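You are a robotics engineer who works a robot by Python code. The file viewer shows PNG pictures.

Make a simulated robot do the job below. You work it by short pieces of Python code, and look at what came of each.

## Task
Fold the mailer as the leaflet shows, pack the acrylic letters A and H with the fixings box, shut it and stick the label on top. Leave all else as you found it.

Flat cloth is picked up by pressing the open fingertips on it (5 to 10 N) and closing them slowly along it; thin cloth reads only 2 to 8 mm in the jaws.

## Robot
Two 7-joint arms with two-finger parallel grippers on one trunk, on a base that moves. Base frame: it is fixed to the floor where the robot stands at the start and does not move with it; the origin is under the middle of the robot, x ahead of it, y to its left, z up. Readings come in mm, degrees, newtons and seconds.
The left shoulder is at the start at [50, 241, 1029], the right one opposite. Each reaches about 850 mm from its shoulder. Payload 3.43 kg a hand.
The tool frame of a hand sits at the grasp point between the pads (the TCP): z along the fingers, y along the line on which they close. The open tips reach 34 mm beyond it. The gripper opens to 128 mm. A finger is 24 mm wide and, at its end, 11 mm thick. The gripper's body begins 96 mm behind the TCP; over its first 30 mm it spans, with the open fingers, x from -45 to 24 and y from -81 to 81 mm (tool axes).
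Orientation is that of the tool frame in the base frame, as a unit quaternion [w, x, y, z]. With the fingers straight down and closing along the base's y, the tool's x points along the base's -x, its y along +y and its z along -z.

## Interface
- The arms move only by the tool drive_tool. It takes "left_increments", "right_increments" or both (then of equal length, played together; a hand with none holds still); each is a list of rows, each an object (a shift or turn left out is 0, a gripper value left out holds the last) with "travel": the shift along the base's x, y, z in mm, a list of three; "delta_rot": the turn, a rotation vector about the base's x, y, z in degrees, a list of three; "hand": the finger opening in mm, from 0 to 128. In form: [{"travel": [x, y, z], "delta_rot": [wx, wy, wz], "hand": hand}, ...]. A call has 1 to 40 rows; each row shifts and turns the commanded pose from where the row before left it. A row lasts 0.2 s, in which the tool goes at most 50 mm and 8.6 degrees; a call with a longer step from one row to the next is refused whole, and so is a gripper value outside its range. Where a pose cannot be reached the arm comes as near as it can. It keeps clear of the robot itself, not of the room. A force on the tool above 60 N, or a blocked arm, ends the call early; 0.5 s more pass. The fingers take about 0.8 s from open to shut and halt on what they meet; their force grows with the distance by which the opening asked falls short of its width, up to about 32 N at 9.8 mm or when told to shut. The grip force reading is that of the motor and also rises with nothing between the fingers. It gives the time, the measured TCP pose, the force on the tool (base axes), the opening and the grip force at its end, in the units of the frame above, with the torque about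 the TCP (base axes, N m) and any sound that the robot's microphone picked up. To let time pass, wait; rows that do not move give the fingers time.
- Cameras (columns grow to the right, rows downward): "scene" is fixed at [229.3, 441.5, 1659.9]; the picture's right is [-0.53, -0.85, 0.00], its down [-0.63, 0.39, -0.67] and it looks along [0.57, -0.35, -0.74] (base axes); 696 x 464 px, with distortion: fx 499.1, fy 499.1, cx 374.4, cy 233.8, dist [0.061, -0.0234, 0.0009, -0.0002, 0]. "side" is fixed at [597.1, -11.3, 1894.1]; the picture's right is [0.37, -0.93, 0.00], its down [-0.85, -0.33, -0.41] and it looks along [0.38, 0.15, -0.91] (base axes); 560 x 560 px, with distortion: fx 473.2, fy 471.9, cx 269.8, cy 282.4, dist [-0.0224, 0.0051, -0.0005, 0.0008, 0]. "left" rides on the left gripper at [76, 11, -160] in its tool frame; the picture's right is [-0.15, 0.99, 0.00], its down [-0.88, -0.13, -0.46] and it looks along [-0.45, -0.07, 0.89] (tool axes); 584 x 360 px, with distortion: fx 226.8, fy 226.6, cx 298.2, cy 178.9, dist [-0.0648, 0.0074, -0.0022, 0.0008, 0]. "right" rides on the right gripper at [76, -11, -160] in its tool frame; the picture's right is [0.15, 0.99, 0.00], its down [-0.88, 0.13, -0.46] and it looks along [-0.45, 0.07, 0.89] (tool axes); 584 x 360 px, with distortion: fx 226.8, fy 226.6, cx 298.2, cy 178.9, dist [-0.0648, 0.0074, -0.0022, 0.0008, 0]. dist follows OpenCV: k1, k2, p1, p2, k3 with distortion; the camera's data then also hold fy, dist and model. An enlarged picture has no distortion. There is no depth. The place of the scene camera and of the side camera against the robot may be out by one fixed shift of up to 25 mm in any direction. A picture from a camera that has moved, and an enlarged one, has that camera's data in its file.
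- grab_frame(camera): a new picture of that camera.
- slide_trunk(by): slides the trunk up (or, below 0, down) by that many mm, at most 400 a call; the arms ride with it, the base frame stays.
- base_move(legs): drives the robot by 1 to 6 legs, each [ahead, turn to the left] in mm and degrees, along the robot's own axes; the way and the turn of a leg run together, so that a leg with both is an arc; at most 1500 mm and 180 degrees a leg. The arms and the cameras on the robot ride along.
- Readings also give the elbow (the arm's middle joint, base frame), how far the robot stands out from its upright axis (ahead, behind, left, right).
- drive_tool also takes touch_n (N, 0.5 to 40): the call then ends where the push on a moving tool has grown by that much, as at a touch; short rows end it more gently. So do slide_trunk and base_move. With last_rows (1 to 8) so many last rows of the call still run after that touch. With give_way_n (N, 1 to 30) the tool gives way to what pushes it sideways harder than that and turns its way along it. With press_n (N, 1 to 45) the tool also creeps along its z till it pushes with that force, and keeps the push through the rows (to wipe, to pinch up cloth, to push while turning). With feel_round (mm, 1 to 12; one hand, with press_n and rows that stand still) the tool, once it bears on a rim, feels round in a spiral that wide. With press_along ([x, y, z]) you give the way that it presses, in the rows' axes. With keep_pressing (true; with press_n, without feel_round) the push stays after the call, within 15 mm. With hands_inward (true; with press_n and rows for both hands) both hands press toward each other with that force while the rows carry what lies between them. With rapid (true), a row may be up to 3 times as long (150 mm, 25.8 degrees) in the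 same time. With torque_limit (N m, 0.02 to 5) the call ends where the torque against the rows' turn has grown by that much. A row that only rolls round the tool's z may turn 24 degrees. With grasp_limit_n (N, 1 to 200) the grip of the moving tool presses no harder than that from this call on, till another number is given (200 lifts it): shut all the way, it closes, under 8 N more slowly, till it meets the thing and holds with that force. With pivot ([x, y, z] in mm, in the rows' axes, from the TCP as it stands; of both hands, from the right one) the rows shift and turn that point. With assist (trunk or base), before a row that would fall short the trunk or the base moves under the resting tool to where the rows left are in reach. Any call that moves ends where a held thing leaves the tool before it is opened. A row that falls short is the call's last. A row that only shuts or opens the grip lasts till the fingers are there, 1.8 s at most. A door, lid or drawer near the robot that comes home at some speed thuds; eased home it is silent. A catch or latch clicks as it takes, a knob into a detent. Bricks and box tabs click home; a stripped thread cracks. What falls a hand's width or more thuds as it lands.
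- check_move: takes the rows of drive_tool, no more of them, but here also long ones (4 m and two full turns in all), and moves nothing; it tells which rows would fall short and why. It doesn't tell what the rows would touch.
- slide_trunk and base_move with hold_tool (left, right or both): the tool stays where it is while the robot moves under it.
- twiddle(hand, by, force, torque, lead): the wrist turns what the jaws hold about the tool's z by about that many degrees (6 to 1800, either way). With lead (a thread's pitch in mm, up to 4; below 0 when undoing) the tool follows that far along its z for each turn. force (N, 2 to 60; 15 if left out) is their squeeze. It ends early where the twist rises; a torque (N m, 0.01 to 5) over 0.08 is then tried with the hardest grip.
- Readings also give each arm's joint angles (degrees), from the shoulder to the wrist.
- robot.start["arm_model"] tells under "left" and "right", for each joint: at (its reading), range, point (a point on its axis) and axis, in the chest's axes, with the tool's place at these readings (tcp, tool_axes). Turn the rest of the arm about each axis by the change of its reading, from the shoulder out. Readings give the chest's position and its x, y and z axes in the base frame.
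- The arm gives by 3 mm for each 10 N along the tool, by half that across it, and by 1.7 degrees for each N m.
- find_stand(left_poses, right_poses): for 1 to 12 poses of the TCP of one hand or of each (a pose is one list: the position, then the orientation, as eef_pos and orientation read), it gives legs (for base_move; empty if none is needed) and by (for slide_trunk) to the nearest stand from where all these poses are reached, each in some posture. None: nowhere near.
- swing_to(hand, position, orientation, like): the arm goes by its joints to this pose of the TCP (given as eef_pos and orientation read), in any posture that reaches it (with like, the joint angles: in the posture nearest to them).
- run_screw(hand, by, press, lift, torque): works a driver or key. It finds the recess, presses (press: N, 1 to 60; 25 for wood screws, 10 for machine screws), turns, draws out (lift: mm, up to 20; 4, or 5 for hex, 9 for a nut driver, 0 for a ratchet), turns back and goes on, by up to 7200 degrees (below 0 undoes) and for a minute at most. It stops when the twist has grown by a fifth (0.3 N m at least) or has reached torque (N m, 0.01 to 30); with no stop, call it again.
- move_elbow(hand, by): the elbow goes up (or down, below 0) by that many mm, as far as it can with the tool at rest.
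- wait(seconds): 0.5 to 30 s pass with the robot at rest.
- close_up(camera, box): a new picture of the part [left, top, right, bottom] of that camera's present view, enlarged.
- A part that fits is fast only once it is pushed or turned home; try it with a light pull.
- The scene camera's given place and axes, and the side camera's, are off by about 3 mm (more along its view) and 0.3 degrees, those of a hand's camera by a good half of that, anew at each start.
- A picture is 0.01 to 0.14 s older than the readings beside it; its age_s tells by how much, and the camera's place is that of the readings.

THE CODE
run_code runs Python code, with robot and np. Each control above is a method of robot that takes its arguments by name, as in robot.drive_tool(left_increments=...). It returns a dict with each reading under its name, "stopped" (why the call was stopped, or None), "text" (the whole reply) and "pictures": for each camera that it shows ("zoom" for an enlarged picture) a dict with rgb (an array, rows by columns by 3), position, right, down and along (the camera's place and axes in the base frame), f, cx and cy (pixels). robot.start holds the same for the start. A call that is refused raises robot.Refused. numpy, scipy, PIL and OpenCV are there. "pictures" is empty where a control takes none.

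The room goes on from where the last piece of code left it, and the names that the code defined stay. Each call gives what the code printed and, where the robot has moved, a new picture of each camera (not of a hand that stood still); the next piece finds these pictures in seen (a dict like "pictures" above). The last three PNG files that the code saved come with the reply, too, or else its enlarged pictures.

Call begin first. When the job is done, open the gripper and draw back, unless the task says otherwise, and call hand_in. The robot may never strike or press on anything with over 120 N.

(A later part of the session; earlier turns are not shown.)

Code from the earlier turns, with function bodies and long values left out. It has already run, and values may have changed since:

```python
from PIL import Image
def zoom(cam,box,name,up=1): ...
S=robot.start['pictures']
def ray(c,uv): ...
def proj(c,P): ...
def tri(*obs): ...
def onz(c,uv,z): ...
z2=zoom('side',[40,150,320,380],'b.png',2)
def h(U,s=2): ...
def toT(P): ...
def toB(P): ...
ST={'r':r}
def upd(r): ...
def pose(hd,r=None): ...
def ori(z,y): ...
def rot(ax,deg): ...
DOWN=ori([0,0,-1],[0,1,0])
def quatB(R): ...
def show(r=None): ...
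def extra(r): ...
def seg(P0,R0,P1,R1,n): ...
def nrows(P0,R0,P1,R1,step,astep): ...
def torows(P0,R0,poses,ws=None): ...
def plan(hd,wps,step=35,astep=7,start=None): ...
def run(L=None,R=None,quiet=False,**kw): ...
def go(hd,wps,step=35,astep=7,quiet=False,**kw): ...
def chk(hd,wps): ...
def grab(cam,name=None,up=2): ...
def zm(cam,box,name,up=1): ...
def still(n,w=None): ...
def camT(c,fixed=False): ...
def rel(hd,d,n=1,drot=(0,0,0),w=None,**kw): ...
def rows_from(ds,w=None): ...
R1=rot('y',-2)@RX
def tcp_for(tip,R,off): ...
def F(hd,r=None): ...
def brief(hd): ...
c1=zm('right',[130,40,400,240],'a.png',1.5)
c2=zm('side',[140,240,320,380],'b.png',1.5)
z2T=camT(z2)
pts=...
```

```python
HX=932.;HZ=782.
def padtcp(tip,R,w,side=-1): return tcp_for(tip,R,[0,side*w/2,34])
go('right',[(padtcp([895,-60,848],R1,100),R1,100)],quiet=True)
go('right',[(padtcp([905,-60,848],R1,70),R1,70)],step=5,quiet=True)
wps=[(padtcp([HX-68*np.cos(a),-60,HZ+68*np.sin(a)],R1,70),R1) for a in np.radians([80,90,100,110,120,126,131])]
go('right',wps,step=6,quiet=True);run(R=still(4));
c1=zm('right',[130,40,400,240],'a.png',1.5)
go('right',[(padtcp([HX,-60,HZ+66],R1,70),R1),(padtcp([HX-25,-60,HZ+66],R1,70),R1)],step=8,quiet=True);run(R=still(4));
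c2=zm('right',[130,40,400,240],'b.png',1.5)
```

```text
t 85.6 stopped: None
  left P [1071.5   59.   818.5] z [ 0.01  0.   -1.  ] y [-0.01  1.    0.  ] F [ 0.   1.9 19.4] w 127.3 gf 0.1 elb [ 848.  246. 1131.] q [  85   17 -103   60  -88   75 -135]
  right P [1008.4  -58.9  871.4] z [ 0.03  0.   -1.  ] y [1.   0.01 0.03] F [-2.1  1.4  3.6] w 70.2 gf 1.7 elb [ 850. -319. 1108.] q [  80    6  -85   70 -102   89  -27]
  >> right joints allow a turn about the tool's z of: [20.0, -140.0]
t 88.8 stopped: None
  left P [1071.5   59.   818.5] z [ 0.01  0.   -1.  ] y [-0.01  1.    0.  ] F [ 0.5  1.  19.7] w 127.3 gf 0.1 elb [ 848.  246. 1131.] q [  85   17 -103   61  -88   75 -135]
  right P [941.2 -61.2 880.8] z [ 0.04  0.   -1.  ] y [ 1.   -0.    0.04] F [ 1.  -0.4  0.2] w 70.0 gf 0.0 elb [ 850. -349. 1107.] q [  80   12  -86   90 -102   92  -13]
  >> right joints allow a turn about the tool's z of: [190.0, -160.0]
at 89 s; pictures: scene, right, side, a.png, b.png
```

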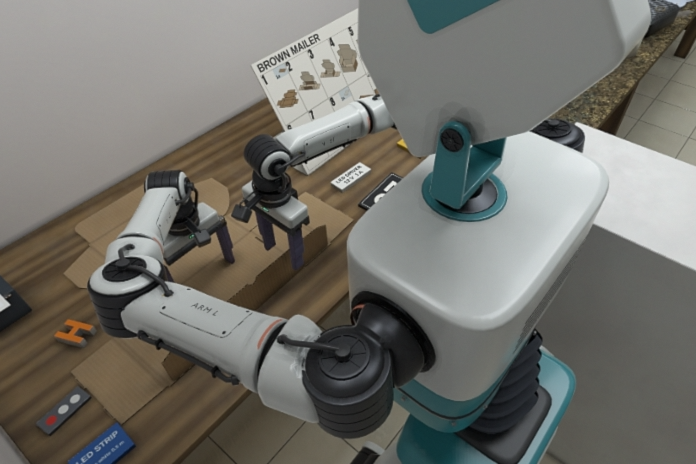

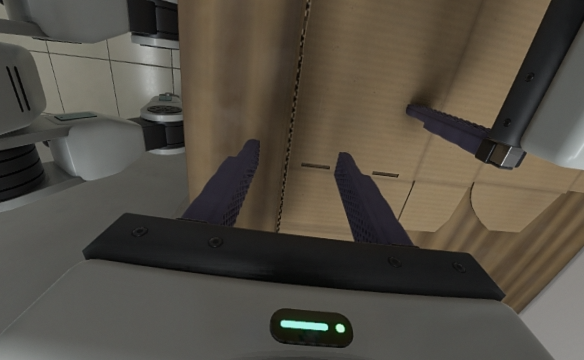

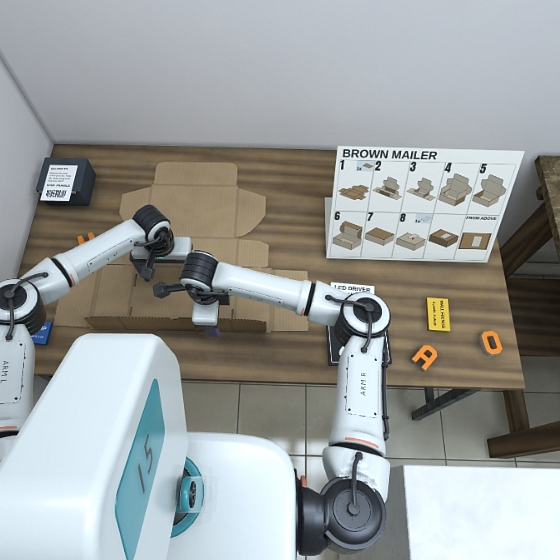

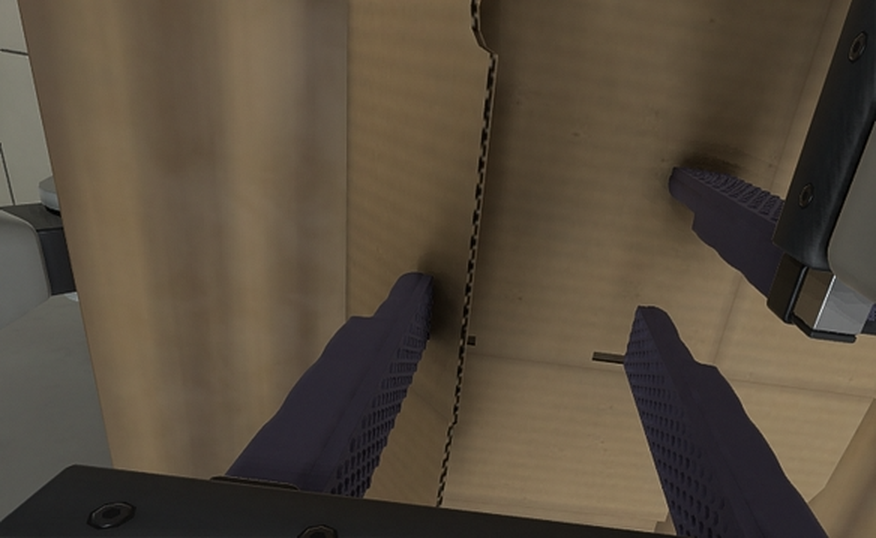

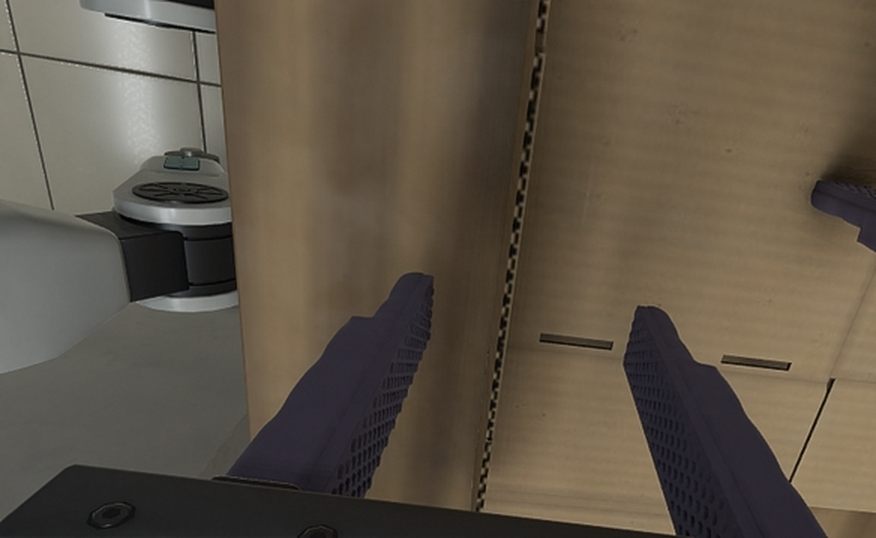

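```python
from PIL import ImageDraw
BX=dict(x=1020.,y=34.,yaw=0.,F=90,B=0,lid=0,tuck=0,dL=0,dR=0,eFL=0,eFR=0,eBL=0,eBR=0,sL=0,sR=0,pL=0,pR=0,iL=0,iR=0)
def T4(R=np.eye(3),t=(0,0,0)):
    M=np.eye(4);M[:3,:3]=R;M[:3,3]=t;return M
def frames(b):
    B=T4(rot('z',b['yaw']),[b['x'],b['y'],782.]);f={'base':B}
    f['F']=B@T4(rot('y',b['F']),[-88.5,0,0]);f['B']=B@T4(rot('y',-b['B']),[88.5,0,0])
    f['lid']=f['B']@T4(rot('y',-b['lid']),[89,0,0]);f['tuck']=f['lid']@T4(rot('y',-b['tuck']),[169.5,0,0])
    for s,n in((1,'L'),(-1,'R')):
        f['eF'+n]=f['F']@T4(rot('x',s*b['eF'+n]),[0,s*130,0]);f['eB'+n]=f['B']@T4(rot('x',s*b['eB'+n]),[0,s*130,0])
        f['d'+n]=f['lid']@T4(rot('x',s*b['d'+n]),[0,s*124,0])
        f['s'+n]=B@T4(rot('x',s*b['s'+n]),[0,s*133,0]);f['p'+n]=f['s'+n]@T4(rot('x',s*b['p'+n]),[0,s*87,0]);f['i'+n]=f['p'+n]@T4(rot('x',s*b['i'+n]),[0,s*7,0])
    return f
POLY={'base':[(-88.5,-133),(88.5,-133),(88.5,133),(-88.5,133)],'F':[(0,-131),(-85.5,-131),(-85.5,-12),(-75,0),(-85.5,12),(-85.5,131),(0,131)],'B':[(0,-131),(89,-131),(89,131),(0,131)],
'lid':[(0,-124),(169.5,-124),(169.5,124),(0,124)],'tuck':[(0,-119),(65,-119),(78,-113),(83,-101),(83,101),(78,113),(65,119),(0,119)]}
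for s,n in((1,'L'),(-1,'R')):
    POLY['eF'+n]=[(-3,0),(-3,s*84),(-69,s*84),(-81,s*58),(-85,0)];POLY['eB'+n]=[(3,0),(4,s*84),(71,s*84),(82,s*58),(87,0)]
    POLY['d'+n]=[(2,0),(9,s*25),(37,s*54),(75,s*79),(137,s*79),(164,0)]
    POLY['s'+n]=[(-88,0),(-88,s*87),(88,s*87),(88,0)];POLY['p'+n]=[(-84,0),(-84,s*7),(84,s*7),(84,0)]
    POLY['i'+n]=[(-83,0),(-82,s*90),(-60,s*90),(-60,s*94),(-33,s*94),(-33,s*90),(33,s*90),(33,s*94),(60,s*94),(60,s*90),(82,s*90),(83,0)]
def bp(name,x,y,z=0,b=None): return (frames(b or BX)[name]@[x,y,z,1])[:3]
def overlay(c,name,up=2,b=None,only=None):
    im=Image.fromarray(c['rgb']);im=im.resize((int(im.width*up),int(im.height*up)),Image.LANCZOS);d=ImageDraw.Draw(im);f=frames(b or BX)
    polys=[(k,v) for k,v in POLY.items()]+[('base',[(sx*29,sy*125),(sx*64,sy*125),(sx*64,sy*129.5),(sx*29,sy*129.5)]) for sx in(1,-1) for sy in(1,-1)]
    for k,v in polys:
        if only and k not in only: continue
        P=np.array([(f[k]@[x,y,0,1])[:3] for x,y in v+v[:1]])
        for A,B_ in zip(P[:-1],P[1:]):
            Q=A+np.linspace(0,1,9)[:,None]*(B_-A);dq=Q-c['position'];zz=dq@c['along']
            ok=(zz>20)&(np.linalg.norm(dq,axis=1)<zz*2.2)
            if ok.sum()<2: continue
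            uv=(proj(c,Q[ok])+.5)*up-.5;d.line([tuple(p) for p in uv],fill=(0,255,255),width=1)
    im.save(name)
print(onz(c1,h((475,220),1.5),845),onz(c2,h((516,220),1.5),867),onz(c2,h((486,440),1.5),867),onz(c2,h((541,338),1.5),783),onz(c2,h((790,366),1.5),783))
go('right',[([941,-60,930],R1),([930,-200,950],R1)])
cs=zm('side',[40,150,320,380],'a.png');overlay(cs,'a.png')
cr=grab('right');overlay(cr,'b.png')
```

```text
[985.7 -26.8 845. ] [930.3 -23.1 867. ] [ 929.9 -101.9  867. ] [953.5 -95.9 783. ] [1081.5  -95.   783. ]
t 90.7 stopped: None
  left P [1071.5   59.   818.5] z [ 0.01  0.   -1.  ] y [-0.01  1.    0.  ] F [ 0.5  0.2 20.3] w 127.3 gf 0.1 elb [ 847.  244. 1130.] q [  84   17 -103   60  -88   75 -135]
  right P [ 929.3 -201.4  950.9] z [ 0.04  0.   -1.  ] y [ 1.   -0.    0.04] F [-0.1  0.4  0.7] w 70.0 gf 0.0 elb [ 807. -476. 1137.] q [ 83  36 -77 108 -95  99 -19]
  >> right joints allow a turn about the tool's z of: [190.0, -150.0]
at 91 s; pictures: scene, right, side, a.png, b.png
```

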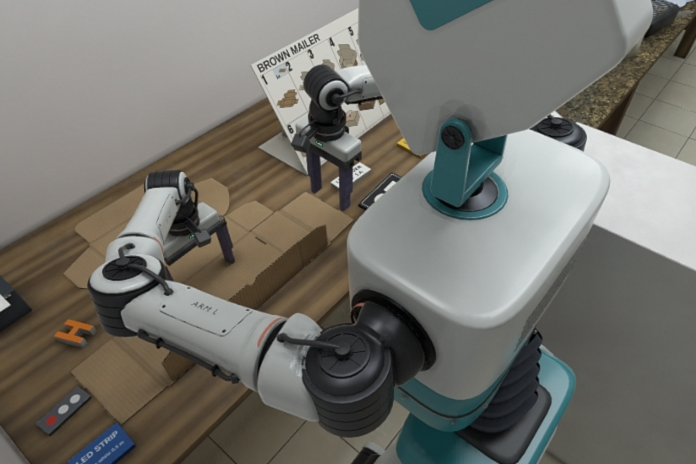

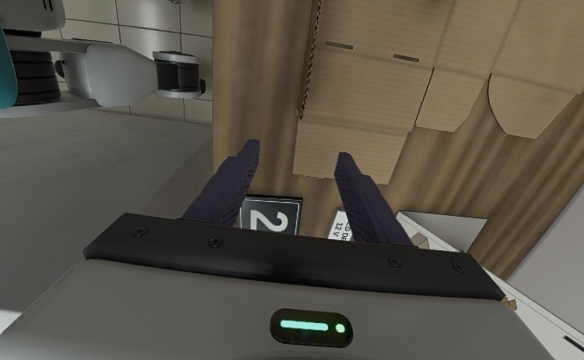

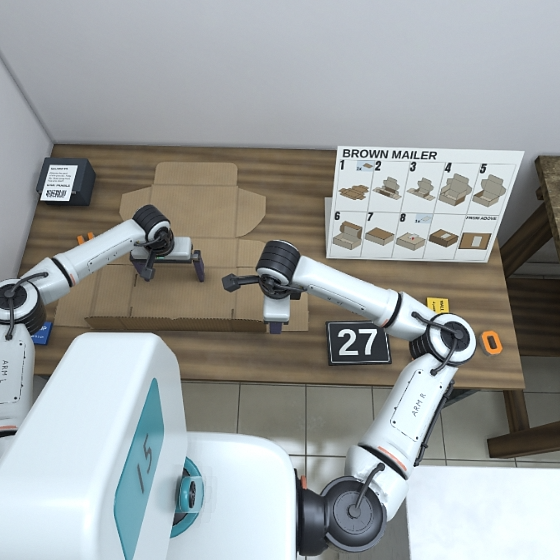

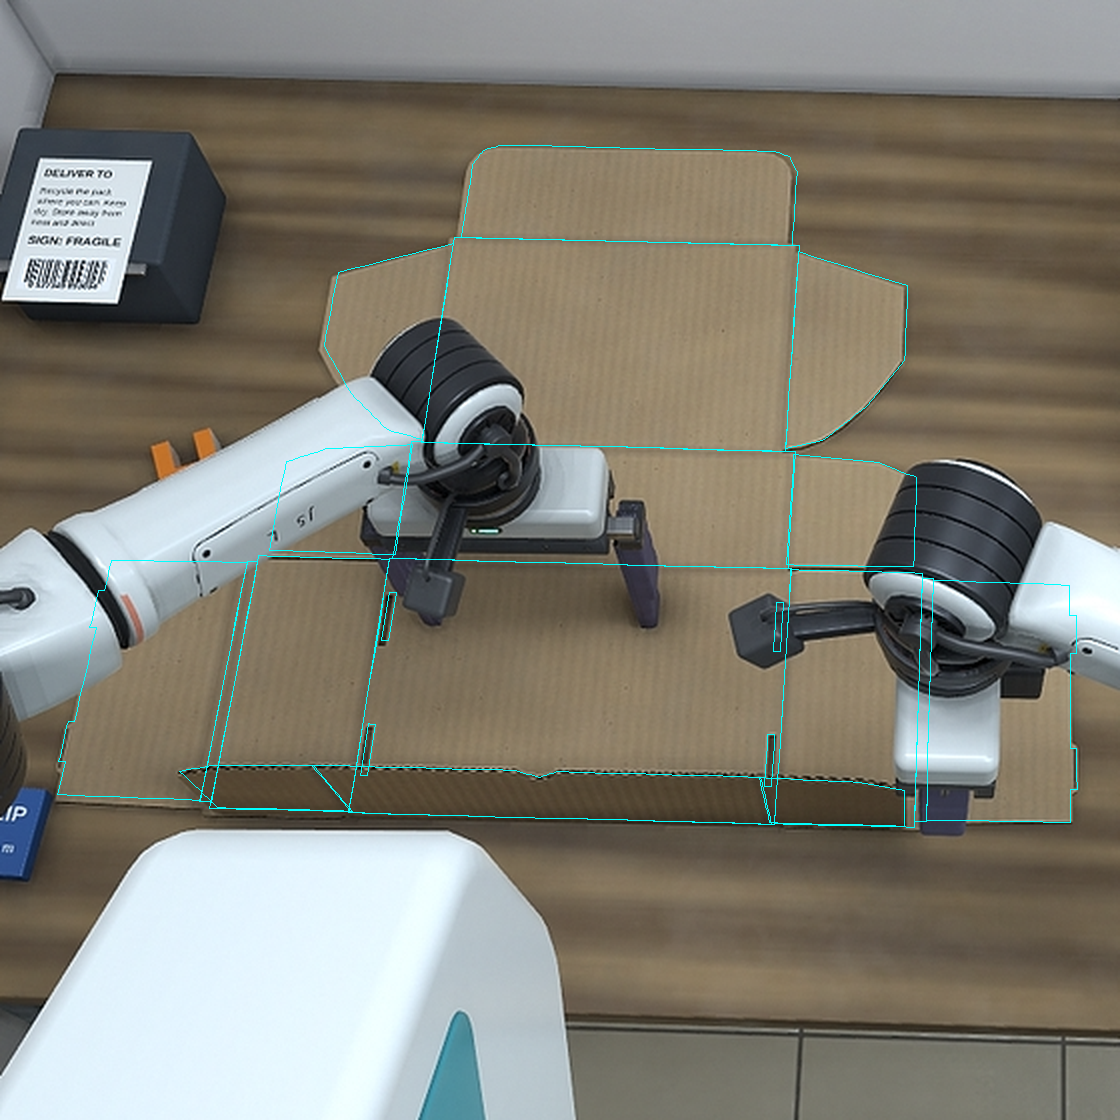

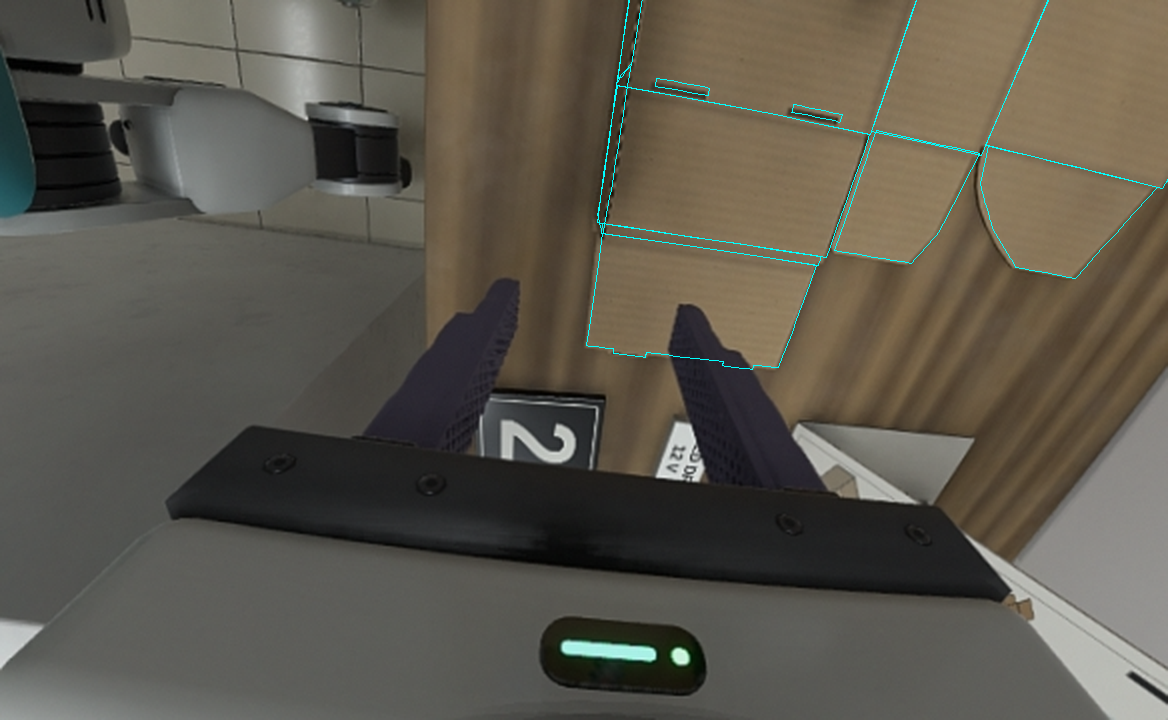

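```python
S0=camT(S['side']);S1=camT(S['scene'])
for k,z,ps in [('LEDstrip',795,[(17,320),(52,321),(47,343),(12,342)]),('remote',793,[(28,281),(59,280),(58,293),(27,294)]),('H',800,[(77,237),(93,232),(98,250),(82,254)]),('driver',798,[(331,282),(374,285),(374,299),(330,297)]),('27',790,[(326,322),(386,320),(391,363),(329,365)]),('leaf',782,[(326,258),(488,263),(325,197)]),('fix',795,[(427,297),(449,298),(450,330),(428,330)]),('A',800,[(425,356)]),('disp',782,[(48,206),(89,207),(96,176)])]:
    print(k,[onz(S0,p,z)[:2].round().tolist() for p in ps])
print('leaflet top',tri((S0,(337,146)),(S1,(250,65))),tri((S0,(525,151)),(S1,(363,5))))
cs0=grab('side');cc0=grab('scene')
for z in (1250,1300,1350): print('chest',z,onz(cs0,(250,433),z),onz(cc0,(395,205),z))
for z in (1550,1600,1650,1700): print('head',z,onz(cs0,(120,333),z),onz(cs0,(160,335),z))
print(ST['r']['stands out'] if 'stands out' in ST['r'] else ST['r'].keys(), ST['r']['trunk travel left (down, up)'])
```

```text
LEDstrip [[940.0, 439.0], [940.0, 351.0], [883.0, 351.0], [883.0, 437.0]]
remote [[1048.0, 438.0], [1053.0, 358.0], [1016.0, 353.0], [1011.0, 432.0]]
H [[1177.0, 333.0], [1194.0, 293.0], [1140.0, 270.0], [1126.0, 310.0]]
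driver [[1065.0, -342.0], [1060.0, -451.0], [1021.0, -449.0], [1023.0, -339.0]]
27 [[959.0, -328.0], [969.0, -477.0], [860.0, -481.0], [851.0, -333.0]]
leaf [[1142.0, -333.0], [1140.0, -761.0], [1336.0, -334.0]]
fix [[1032.0, -584.0], [1030.0, -640.0], [945.0, -631.0], [944.0, -577.0]]
A [[876.0, -561.0]]
disp [[1285.0, 444.0], [1285.0, 327.0], [1391.0, 327.0]]
leaflet top (array([1293.3, -332.9, 1044.8]), [0.9, 0.9]) (array([1297.7, -764.6, 1039.6]), [0.6, 0.6])
chest 1250 [ 636.  -172.1 1250. ] [ 612.6    4.7 1250. ]
chest 1300 [ 630.3 -174.3 1300. ] [ 583.1   46.5 1300. ]
chest 1350 [ 624.5 -176.5 1350. ] [ 553.5   88.3 1350. ]
head 1550 [ 672.5  -81.7 1550. ] [ 671.9 -112.8 1550. ]
head 1600 [ 656.5  -98.8 1600. ] [ 656.  -125.4 1600. ]
head 1650 [ 640.5 -115.9 1650. ] [ 640.1 -138.1 1650. ]
head 1700 [ 624.5 -133.  1700. ] [ 624.2 -150.7 1700. ]
[621.0, 280.0, 382.0, 473.0] [-331.0, 70.0]
at 91 s; pictures: none, as the robot has not moved
```

```python
run(L=still(3)+rows_from([[0,-2.5,0]]*8)+still(2),press_n=12)
run(L=rows_from([[-4,0,0]]*20)+still(3),press_n=12)
BX.update(x=938,y=14.5)
cs=zm('side',[40,150,320,380],'a.png');overlay(cs,'a.png')
```

```text
t 93.4 stopped: None
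  left P [1070.6   41.7  817.1] z [ 0. -0. -1.] y [-0.01  1.   -0.  ] F [ 0.3  4.6 10.7] w 127.2 gf 0.0 elb [ 851.  232. 1128.] q [  84   14 -103   59  -88   75 -134]
  right P [ 929.4 -200.9  951.2] z [ 0.04 -0.   -1.  ] y [ 1.   -0.    0.04] F [ 0.7 -1.2 -0.1] w 70.0 gf 0.0 elb [ 806. -475. 1136.] q [ 83  36 -77 108 -95  99 -19]
  >> left joints allow a turn about the tool's z of: [30.0, -310.0]
t 98.2 stopped: None
  left P [992.   37.9 817.3] z [ 0.01 -0.   -1.  ] y [-0.01  1.   -0.  ] F [ 4.7  0.7 12.1] w 127.4 gf 0.1 elb [ 836.  285. 1138.] q [  86   24 -105   86  -93   73 -117]
  right P [ 929.7 -201.1  950.8] z [ 0.04  0.   -1.  ] y [ 1.   -0.    0.04] F [-0.6 -0.3  0.6] w 70.0 gf 0.0 elb [ 806. -475. 1136.] q [ 83  36 -77 108 -95  99 -19]
  >> left joints allow a turn about the tool's z of: [50.0, -290.0]
at 98 s; pictures: scene, left, side, a.png
```

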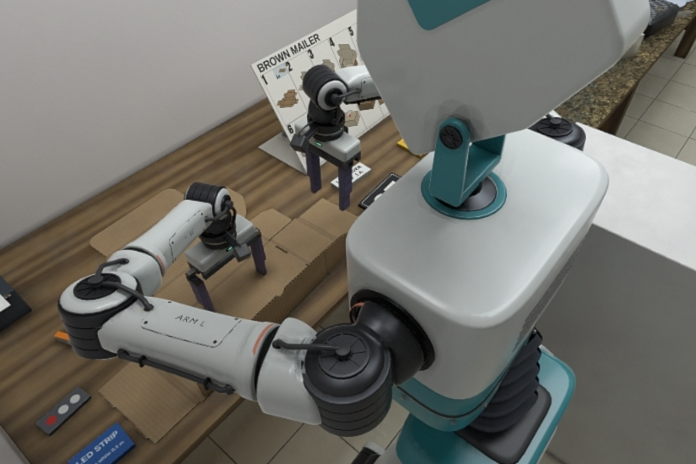

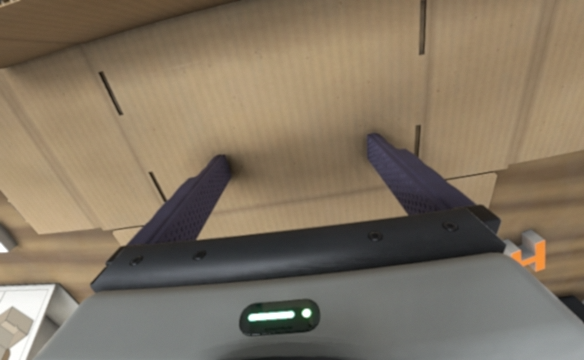

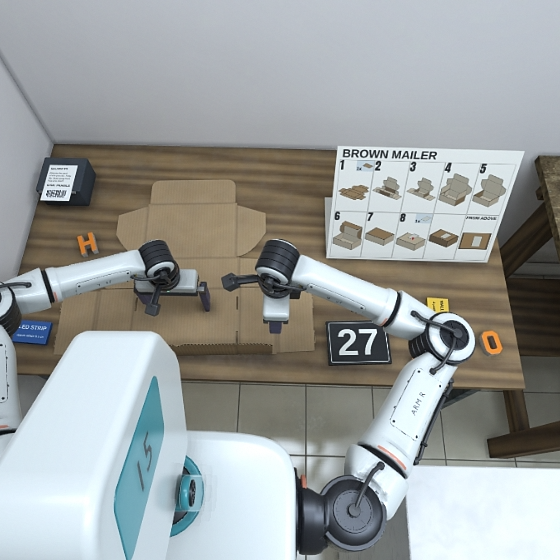

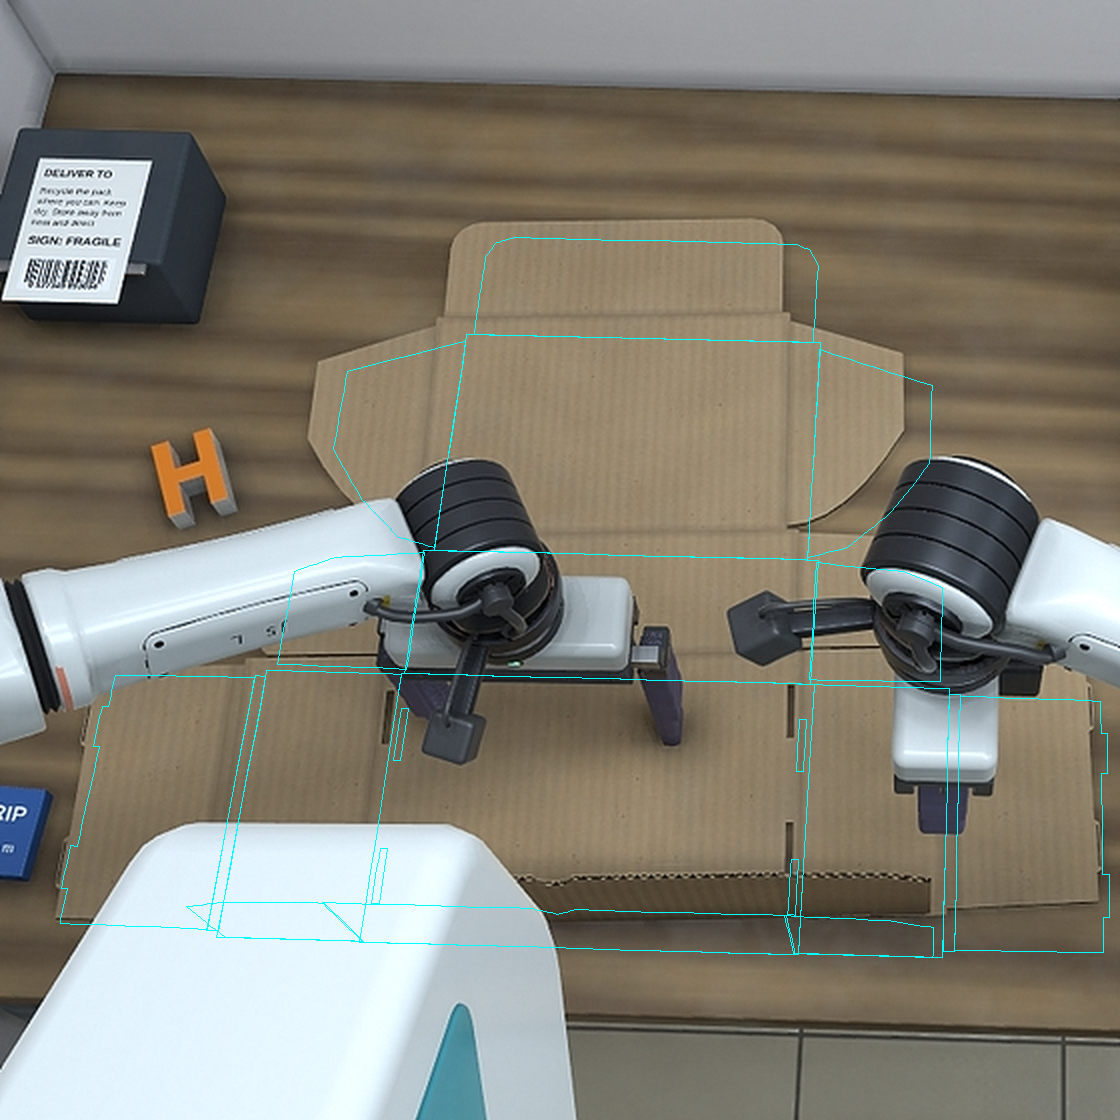

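```python
from scipy.optimize import least_squares
def fit(obs,keys,b=None,apply=True):
    b=dict(b or BX)
    def res(v):
        b.update(zip(keys,v));f=frames(b);out=[]
        for c,uv,name,xy in obs:
            P=(f[name]@[xy[0],xy[1],xy[2] if len(xy)>2 else 0,1])[:3];o,d=ray(c,uv);e=P-o;out+=list(e-d*(e@d))
        return out
    s=least_squares(res,[b[k] for k in keys],loss='soft_l1');res(s.x)
    print({k:round(float(b[k]),1) for k in keys},'res',np.linalg.norm(np.reshape(s.fun,(-1,3)),axis=1))
    if apply: BX.update(b)
    return b
fit([(cs,h((903,353)),'dR',(137,-79)),(cs,h((317,362)),'dL',(137,79)),(cs,h((791,686)),'base',(64,-127.2)),(cs,h((387,742)),'base',(29,127.2)),(cs,h((1097,902)),'iR',(-82,-90)),(cs,h((57,917)),'iL',(-82,90))],['x','y','yaw'])
overlay(cs,'a.png')
cl=grab('left');overlay(cl,'b.png')
```

```text
{'x': 955.3, 'y': 21.5, 'yaw': 2.6} res [0.3 1.9 1.  0.5 0.2 0.8]
at 98 s; pictures: a.png, b.png
```

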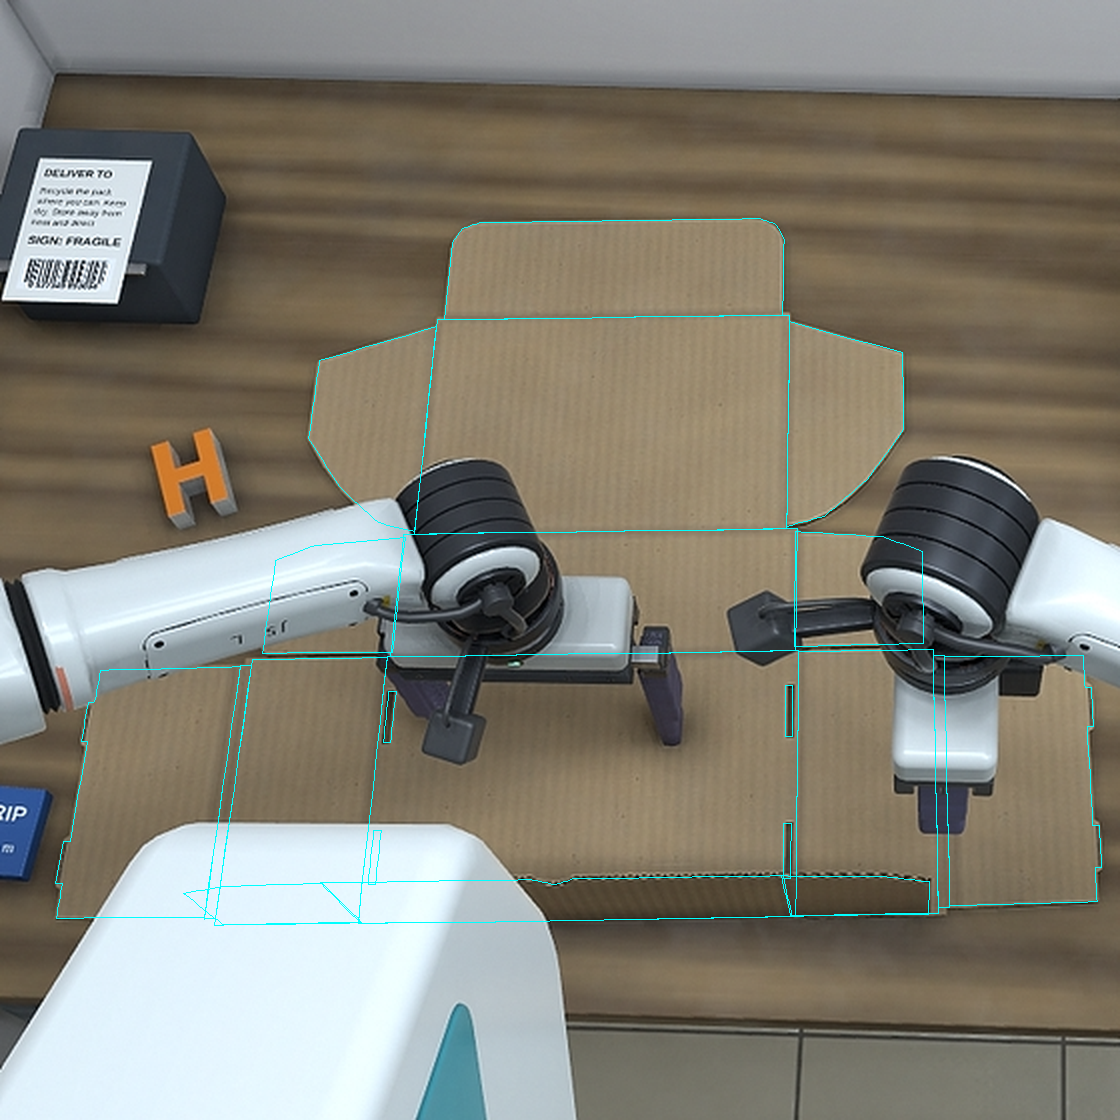

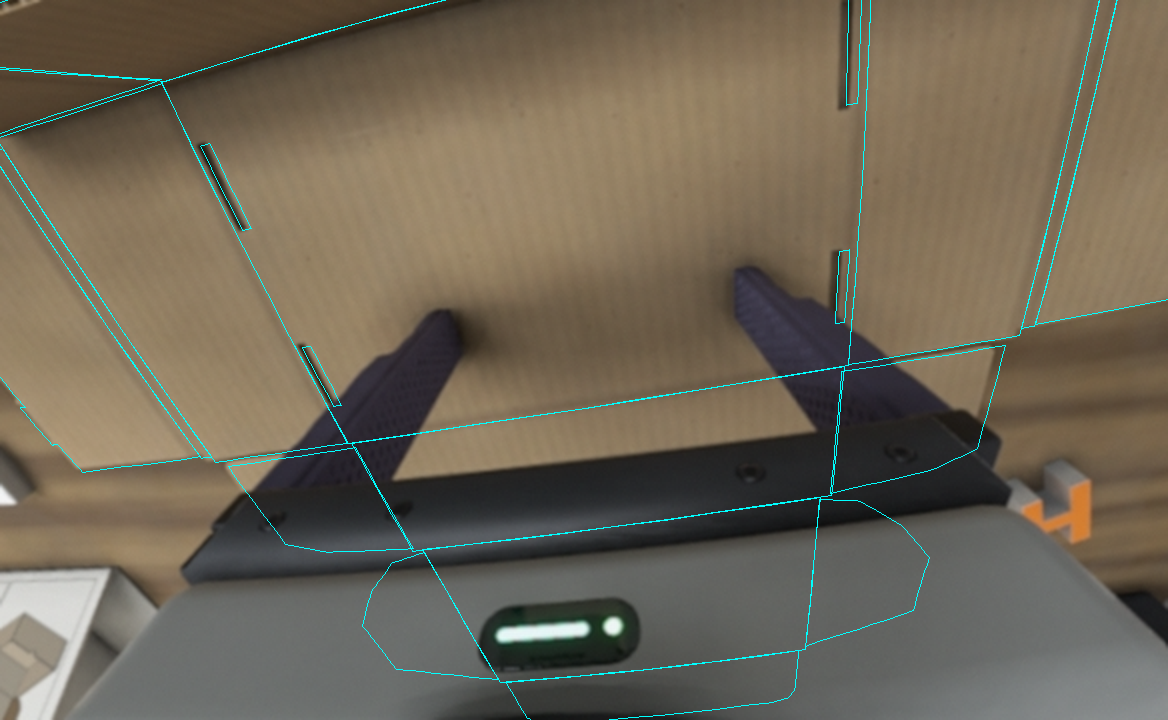

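```python
def basepos():
    r=ST['r'];print('robot',toT([*r['robot x, y, heading'][:2],0])[:2],round(r['robot x, y, heading'][2]-19.8,1),'chest z',r['chest position'][2])
def hold(hd,n=25,rows=8,along=None):
    kw={} if along is None else {'press_along':toB(along).tolist()}
    run(**{('L' if hd=='left' else 'R'):still(rows)},press_n=n,keep_pressing=True,quiet=True,**kw);brief(hd)
rel('left',[0,0,25],2,quiet=True)
upd(robot.base_move(legs=[[140,0]]));basepos()
go('left',[([1110,40,840],DOWN),([1110,40,820],DOWN)],step=15,quiet=True)
hold('left',25)
def edge_R(n,side,tilt):
    # pad of the finger on tool side 'side' faces along n; the other finger stands a little higher
    n=np.array(n,float);R=ori([0,0,-1],-side*n);return rot(np.cross(n,[0,0,1]),tilt)@R
nB=rot('z',BX['yaw'])@[0,1,0]
E=bp('dR',100,-79);print(E)
RE=edge_R(nB,-1,2.5)
tip=E-7*nB;tip[2]=785
P=padtcp(tip,RE,80);print(P)
go('right',[([1120,-200,900],RE,80),(P+[0,0,30],RE),(P,RE)])
c1=zm('right',[130,40,400,240],'a.png',1.5);overlay(c1,'a.png',1.5)
```

```text
robot [635.9 -62.2] -0.1 chest z 1162.9
left [1109.5   38.9  817.3] F [-3.4  4.3 23.5] T [0.12, 0.25, 0.03] w 127.5 
[1241.6 -168.9  782. ]
[1240.2 -137.4  820.7]
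t 108.0 stopped: None
  left P [1109.5   38.9  817.3] z [ 0.01 -0.   -1.  ] y [ 0.01  1.   -0.  ] F [-3.4  4.3 23.8] w 127.5 gf 0.2 elb [ 975.  293. 1139.] q [  86   26 -105   91  -94   73 -114]
  right P [1240.  -136.4  821.7] z [-0.    0.04 -1.  ] y [-0.04  1.    0.04] F [-0.4  0.6  0.2] w 80.0 gf 0.2 elb [ 989. -305. 1095.] q [  77    3  -85   40 -100   82 -146]
  >> right joints allow a turn about the tool's z of: [320.0, -20.0]
at 108 s; pictures: scene, right, left, side, a.png
```

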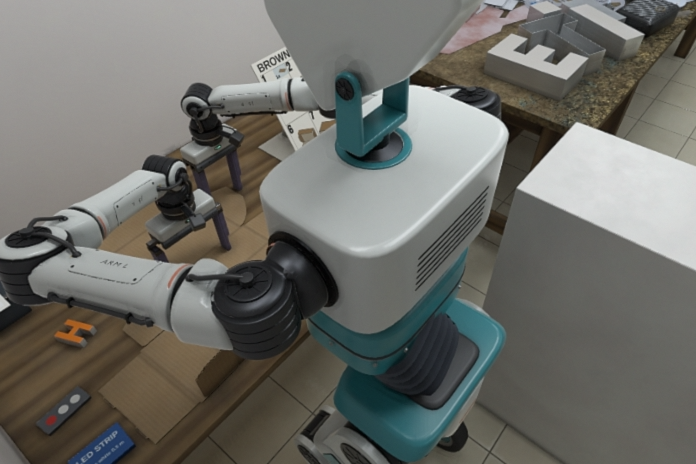

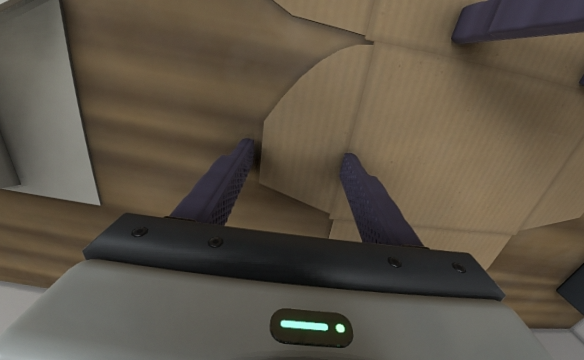

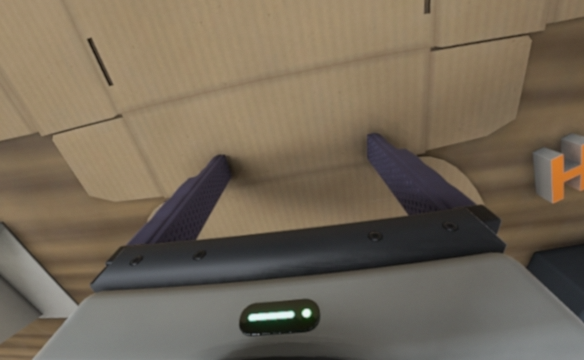

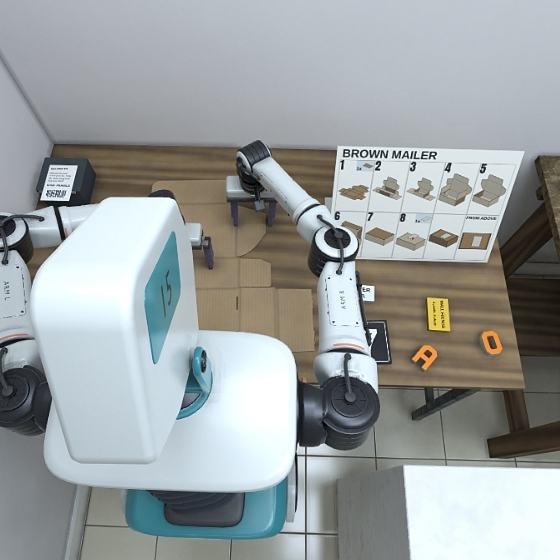

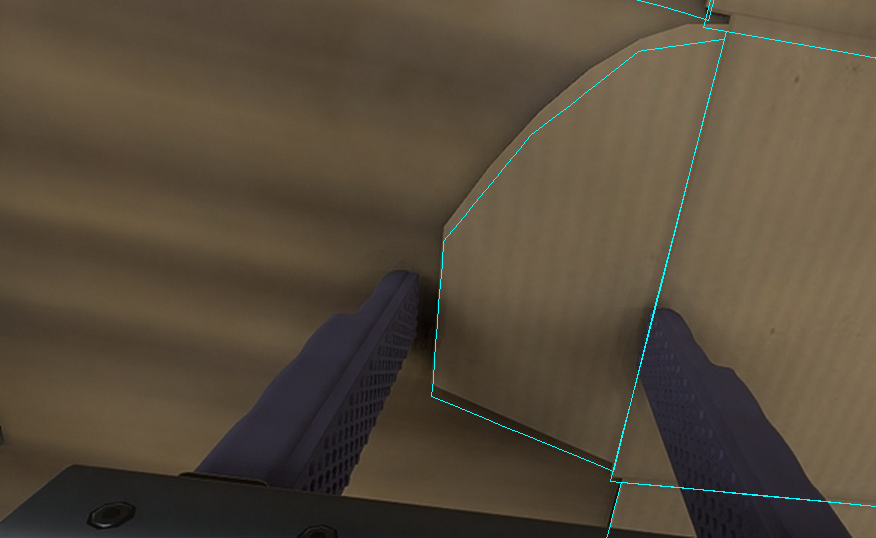

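```python
def K(hd,rows): return {('L' if hd=='left' else 'R'):rows}
def engage(hd,n,fn=7,maxd=16):
    run(**K(hd,still(12)),press_n=4,quiet=True);brief(hd)
    if F(hd)[2]<2.5: run(**K(hd,still(12)),press_n=4,quiet=True);brief(hd)
    rel(hd,[0,0,0.8],1,quiet=True)
    for i in range(int(maxd/1.3)):
        run(**K(hd,rows_from([1.3*n])+still(3)),quiet=True);brief(hd)
        if F(hd)@n<-fn: return True
    return False
def arc_lift(hd,n,Lf,angs,a0=0,squeeze=0.15):
    prev=a0
    for a in angs:
        aa=np.radians(np.linspace(prev,a,3 if a-prev>3 else 2))
        pts=np.outer(-Lf*np.cos(aa),n)+np.outer(Lf*np.sin(aa),[0,0,1])
        d=np.diff(pts,axis=0);fn=-(F(hd)@n)
        d[0]=d[0]+n*float(np.clip((5.5-fn)*squeeze,-0.5,0.8))
        run(**K(hd,rows_from(d)+still(3)),quiet=True);print(a,end=' ');brief(hd);prev=a
        if np.linalg.norm(F(hd))<1.0 and a>4: print('lost?');return False
        if np.linalg.norm(F(hd))>16: return False
    return True
if engage('right',nB):
    arc_lift('right',nB,79,[1.5,3,5,8,11,15,20,26,32,38,44])
c1=zm('right',[130,40,400,240],'a.png',1.5)
```

```text
right [1237.3 -135.5  814.6] F [-1.  -0.3  3.8] T [-0.15, 0.02, -0.01] w 80.0 
right [1237.2 -135.2  814.6] F [ 0.6 -2.9  4.7] T [-0.13, 0.0, 0.0] w 80.1 
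right [1239.  -134.   815.5] F [ 0.5 -2.4  4.8] T [-0.17, 0.04, 0.06] w 80.4 
right [1237.3 -130.9  815.1] F [ 1.4 -1.4  2.1] T [-0.16, -0.04, 0.07] w 80.5 
right [1237.3 -130.9  815.3] F [-0.6 -2.5  0.5] T [-0.15, 0.01, 0.0] w 80.4 
right [1238.5 -129.5  815.7] F [-2.  -2.6  3.6] T [-0.17, 0.07, -0.06] w 80.5 
right [1237.2 -129.9  815.2] F [-0.7 -4.1  1.7] T [-0.13, 0.1, -0.01] w 80.6 
right [1237.3 -129.8  815.2] F [-1.4 -5.   2.8] T [-0.14, 0.06, -0.03] w 80.6 
right [1237.3 -129.7  815.2] F [-1.2 -7.4  2.3] T [-0.14, 0.05, -0.01] w 80.7 
1.5 right [1237.6 -128.9  815.6] F [-1.7 -5.2  0.3] T [-0.21, 0.03, 0.02] w 80.8 
3 right [1236.7 -129.   818.9] F [ 2.  -3.9 -0.4] T [-0.15, -0.04, 0.06] w 80.7 
5 right [1238.7 -129.1  820.4] F [-1.4 -5.3 -0.1] T [-0.15, 0.0, -0.04] w 80.8 
8 right [1238.7 -129.3  824.9] F [-0.9 -5.4 -0.6] T [-0.17, 0.04, -0.01] w 80.8 
11 right [1238.8 -127.   829.3] F [-1.1 -7.4  0.7] T [-0.22, 0.03, 0.0] w 81.5 
15 right [1238.2 -126.5  833.3] F [ 1.7 -7.1  0.6] T [-0.22, -0.04, 0.07] w 81.4 
20 right [1238.  -124.9  840.7] F [ 0.  -5.9 -0.5] T [-0.21, -0.03, 0.02] w 80.4 
26 right [1238.  -121.3  848.3] F [-1.3 -5.4  1.4] T [-0.21, 0.02, -0.01] w 80.4 
32 right [1239.3 -113.5  854.9] F [-0.1  0.4 -0.2] T [-0.04, 0.0, 0.0] w 79.9 
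lost?
at 128 s; pictures: scene, right, side, a.png
```

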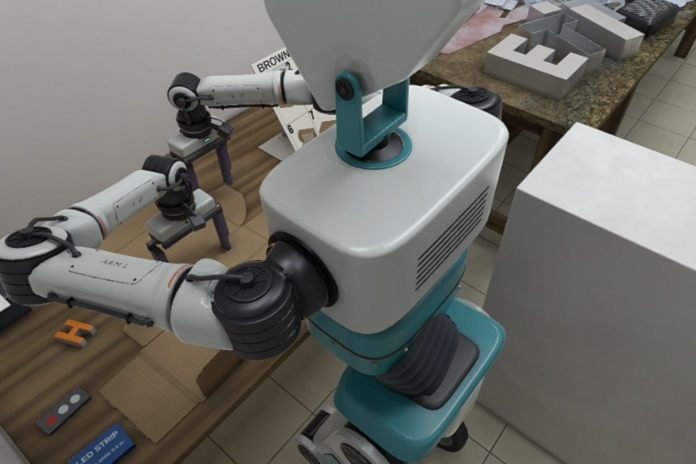

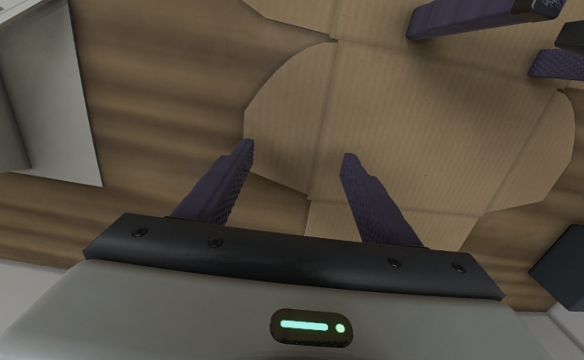

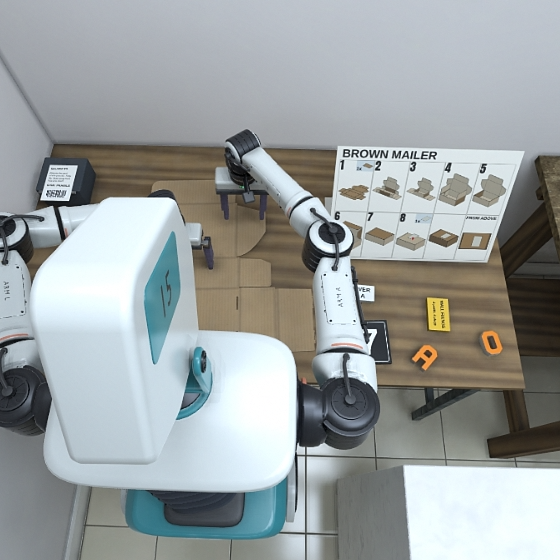

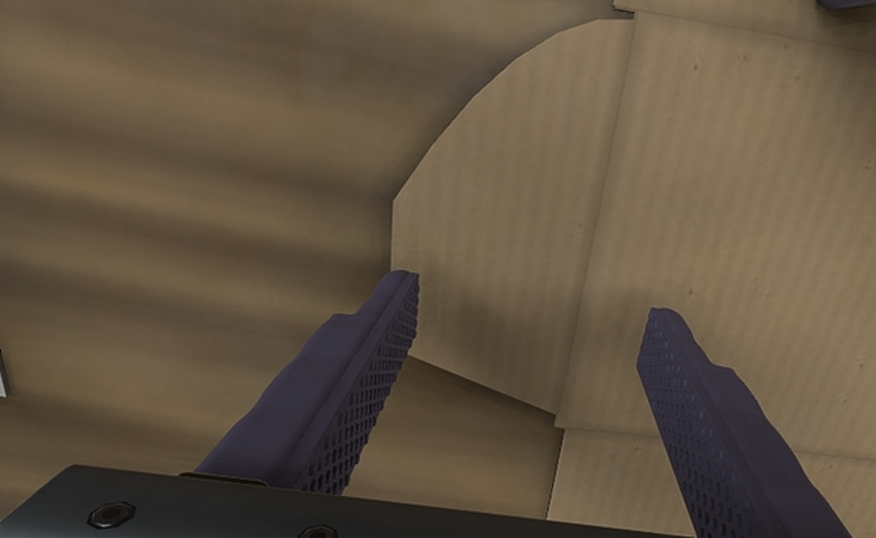

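```python
cs=zm('side',[200,170,320,290],'b.png',1.5)
overlay(c1,'a.png',1.5);overlay(cs,'b.png',1.5)
```

```text
at 128 s; pictures: a.png, b.png
```

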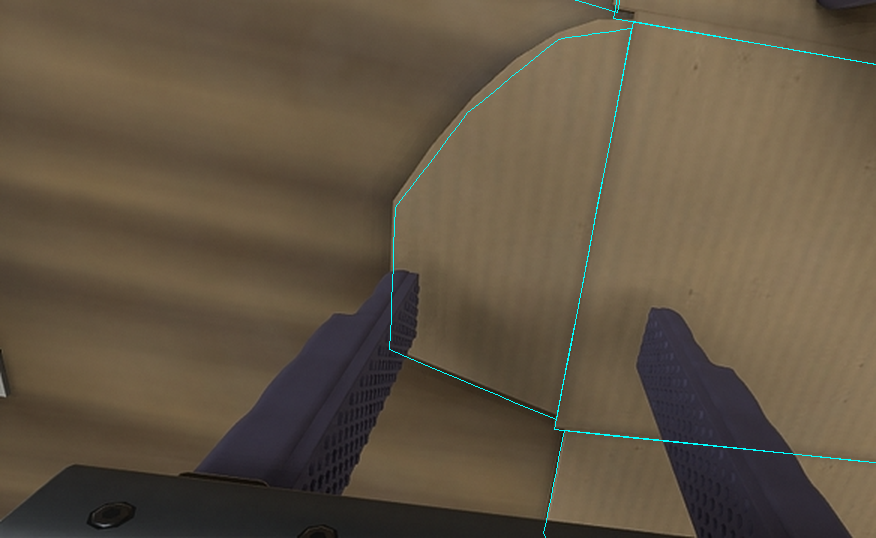

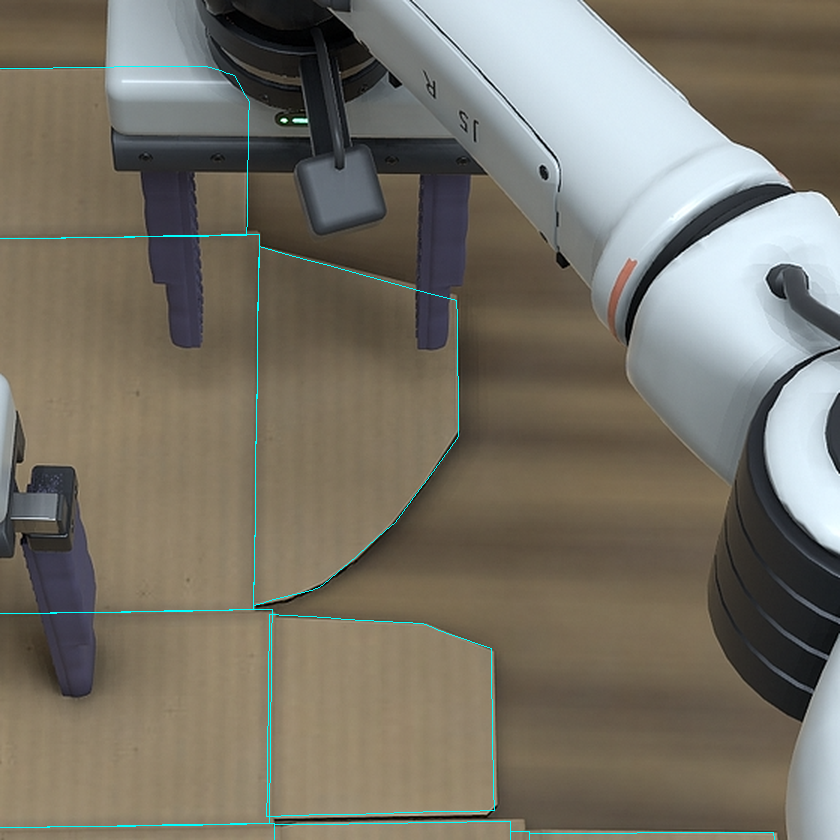

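```python
tip=E-6*nB;tip[2]=785
P=padtcp(tip,RE,80)
go('right',[(P+[0,0,30],RE),(P,RE)],step=15,quiet=True)
if engage('right',nB):
    arc_lift('right',nB,78.5,[4,6,9,13,18,24,30,37,44,51,58],a0=2)
c1=zm('right',[130,40,400,240],'a.png',1.5)
```

```text
right [1238.2 -136.2  816.7] F [-0.4 -0.6  3.7] T [-0.2, 0.01, -0.05] w 80.0 
right [1238.1 -136.3  816.8] F [ 0.6 -1.   3.2] T [-0.13, -0.01, 0.01] w 80.0 
right [1237.7 -134.8  816. ] F [-0.7 -2.1  2.5] T [-0.12, -0.0, -0.05] w 80.1 
right [1237.8 -133.3  815.5] F [-0.5 -0.2  1.5] T [-0.14, 0.01, -0.07] w 80.0 
right [1237.8 -133.   815.2] F [-0.4 -2.9  4.3] T [-0.28, 0.0, -0.04] w 80.5 
right [1236.8 -130.5  815.6] F [ 0.4 -3.1  2.7] T [-0.21, 0.0, -0.01] w 80.3 
right [1238.3 -129.8  815.9] F [ 0.  -0.5  1.9] T [-0.18, 0.0, -0.04] w 80.3 
right [1238.9 -129.3  815.5] F [-0.1 -2.9  1. ] T [-0.17, -0.02, -0.01] w 80.3 
right [1238.8 -129.1  815.3] F [ 0.4 -4.8  4.5] T [-0.3, -0.03, -0.03] w 80.5 
right [1239.  -128.8  815.3] F [-0.8 -4.4  2.8] T [-0.32, -0.03, -0.08] w 80.7 
right [1237.7 -129.1  815.4] F [-1.6 -7.4  1.3] T [-0.32, -0.02, -0.05] w 81.0 
4 right [1237.7 -127.9  816.7] F [ 0.6 -5.2 -0.3] T [-0.18, 0.01, 0.0] w 80.7 
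6 right [1238.2 -129.1  819.1] F [ 0.3 -5.5 -0.4] T [-0.19, 0.0, -0.02] w 81.0 
9 right [1237.8 -127.3  824.6] F [ 3.  -7.3  0.6] T [-0.23, -0.04, 0.05] w 81.1 
13 right [1237.1 -128.1  830.5] F [ 1.7 -4.7  1. ] T [-0.17, -0.07, 0.05] w 81.0 
18 right [1237.3 -124.1  837.4] F [ 1.  -5.6  1.6] T [-0.19, -0.06, 0.05] w 81.0 
24 right [1236.8 -120.6  845.6] F [ 2.7 -6.4  1.6] T [-0.24, -0.07, 0.07] w 81.1 
30 right [1237.  -118.2  853.3] F [ 3.3 -5.9  1.8] T [-0.26, -0.09, 0.06] w 81.1 
37 right [1237.1 -112.6  859.9] F [ 2.  -5.3  1.8] T [-0.23, -0.02, 0.01] w 81.0 
44 right [1235.2 -102.7  867.6] F [ 0.  -4.9  2.3] T [-0.21, -0.03, 0.01] w 80.9 
51 right [1235.6  -94.7  873.4] F [ 0.7 -1.5  0.7] T [0.0, -0.02, 0.0] w 80.3 
58 right [1234.9  -86.6  878.6] F [-1.1 -2.6 -0.9] T [-0.01, 0.0, -0.03] w 80.2
at 152 s; pictures: scene, right, side, a.png
```

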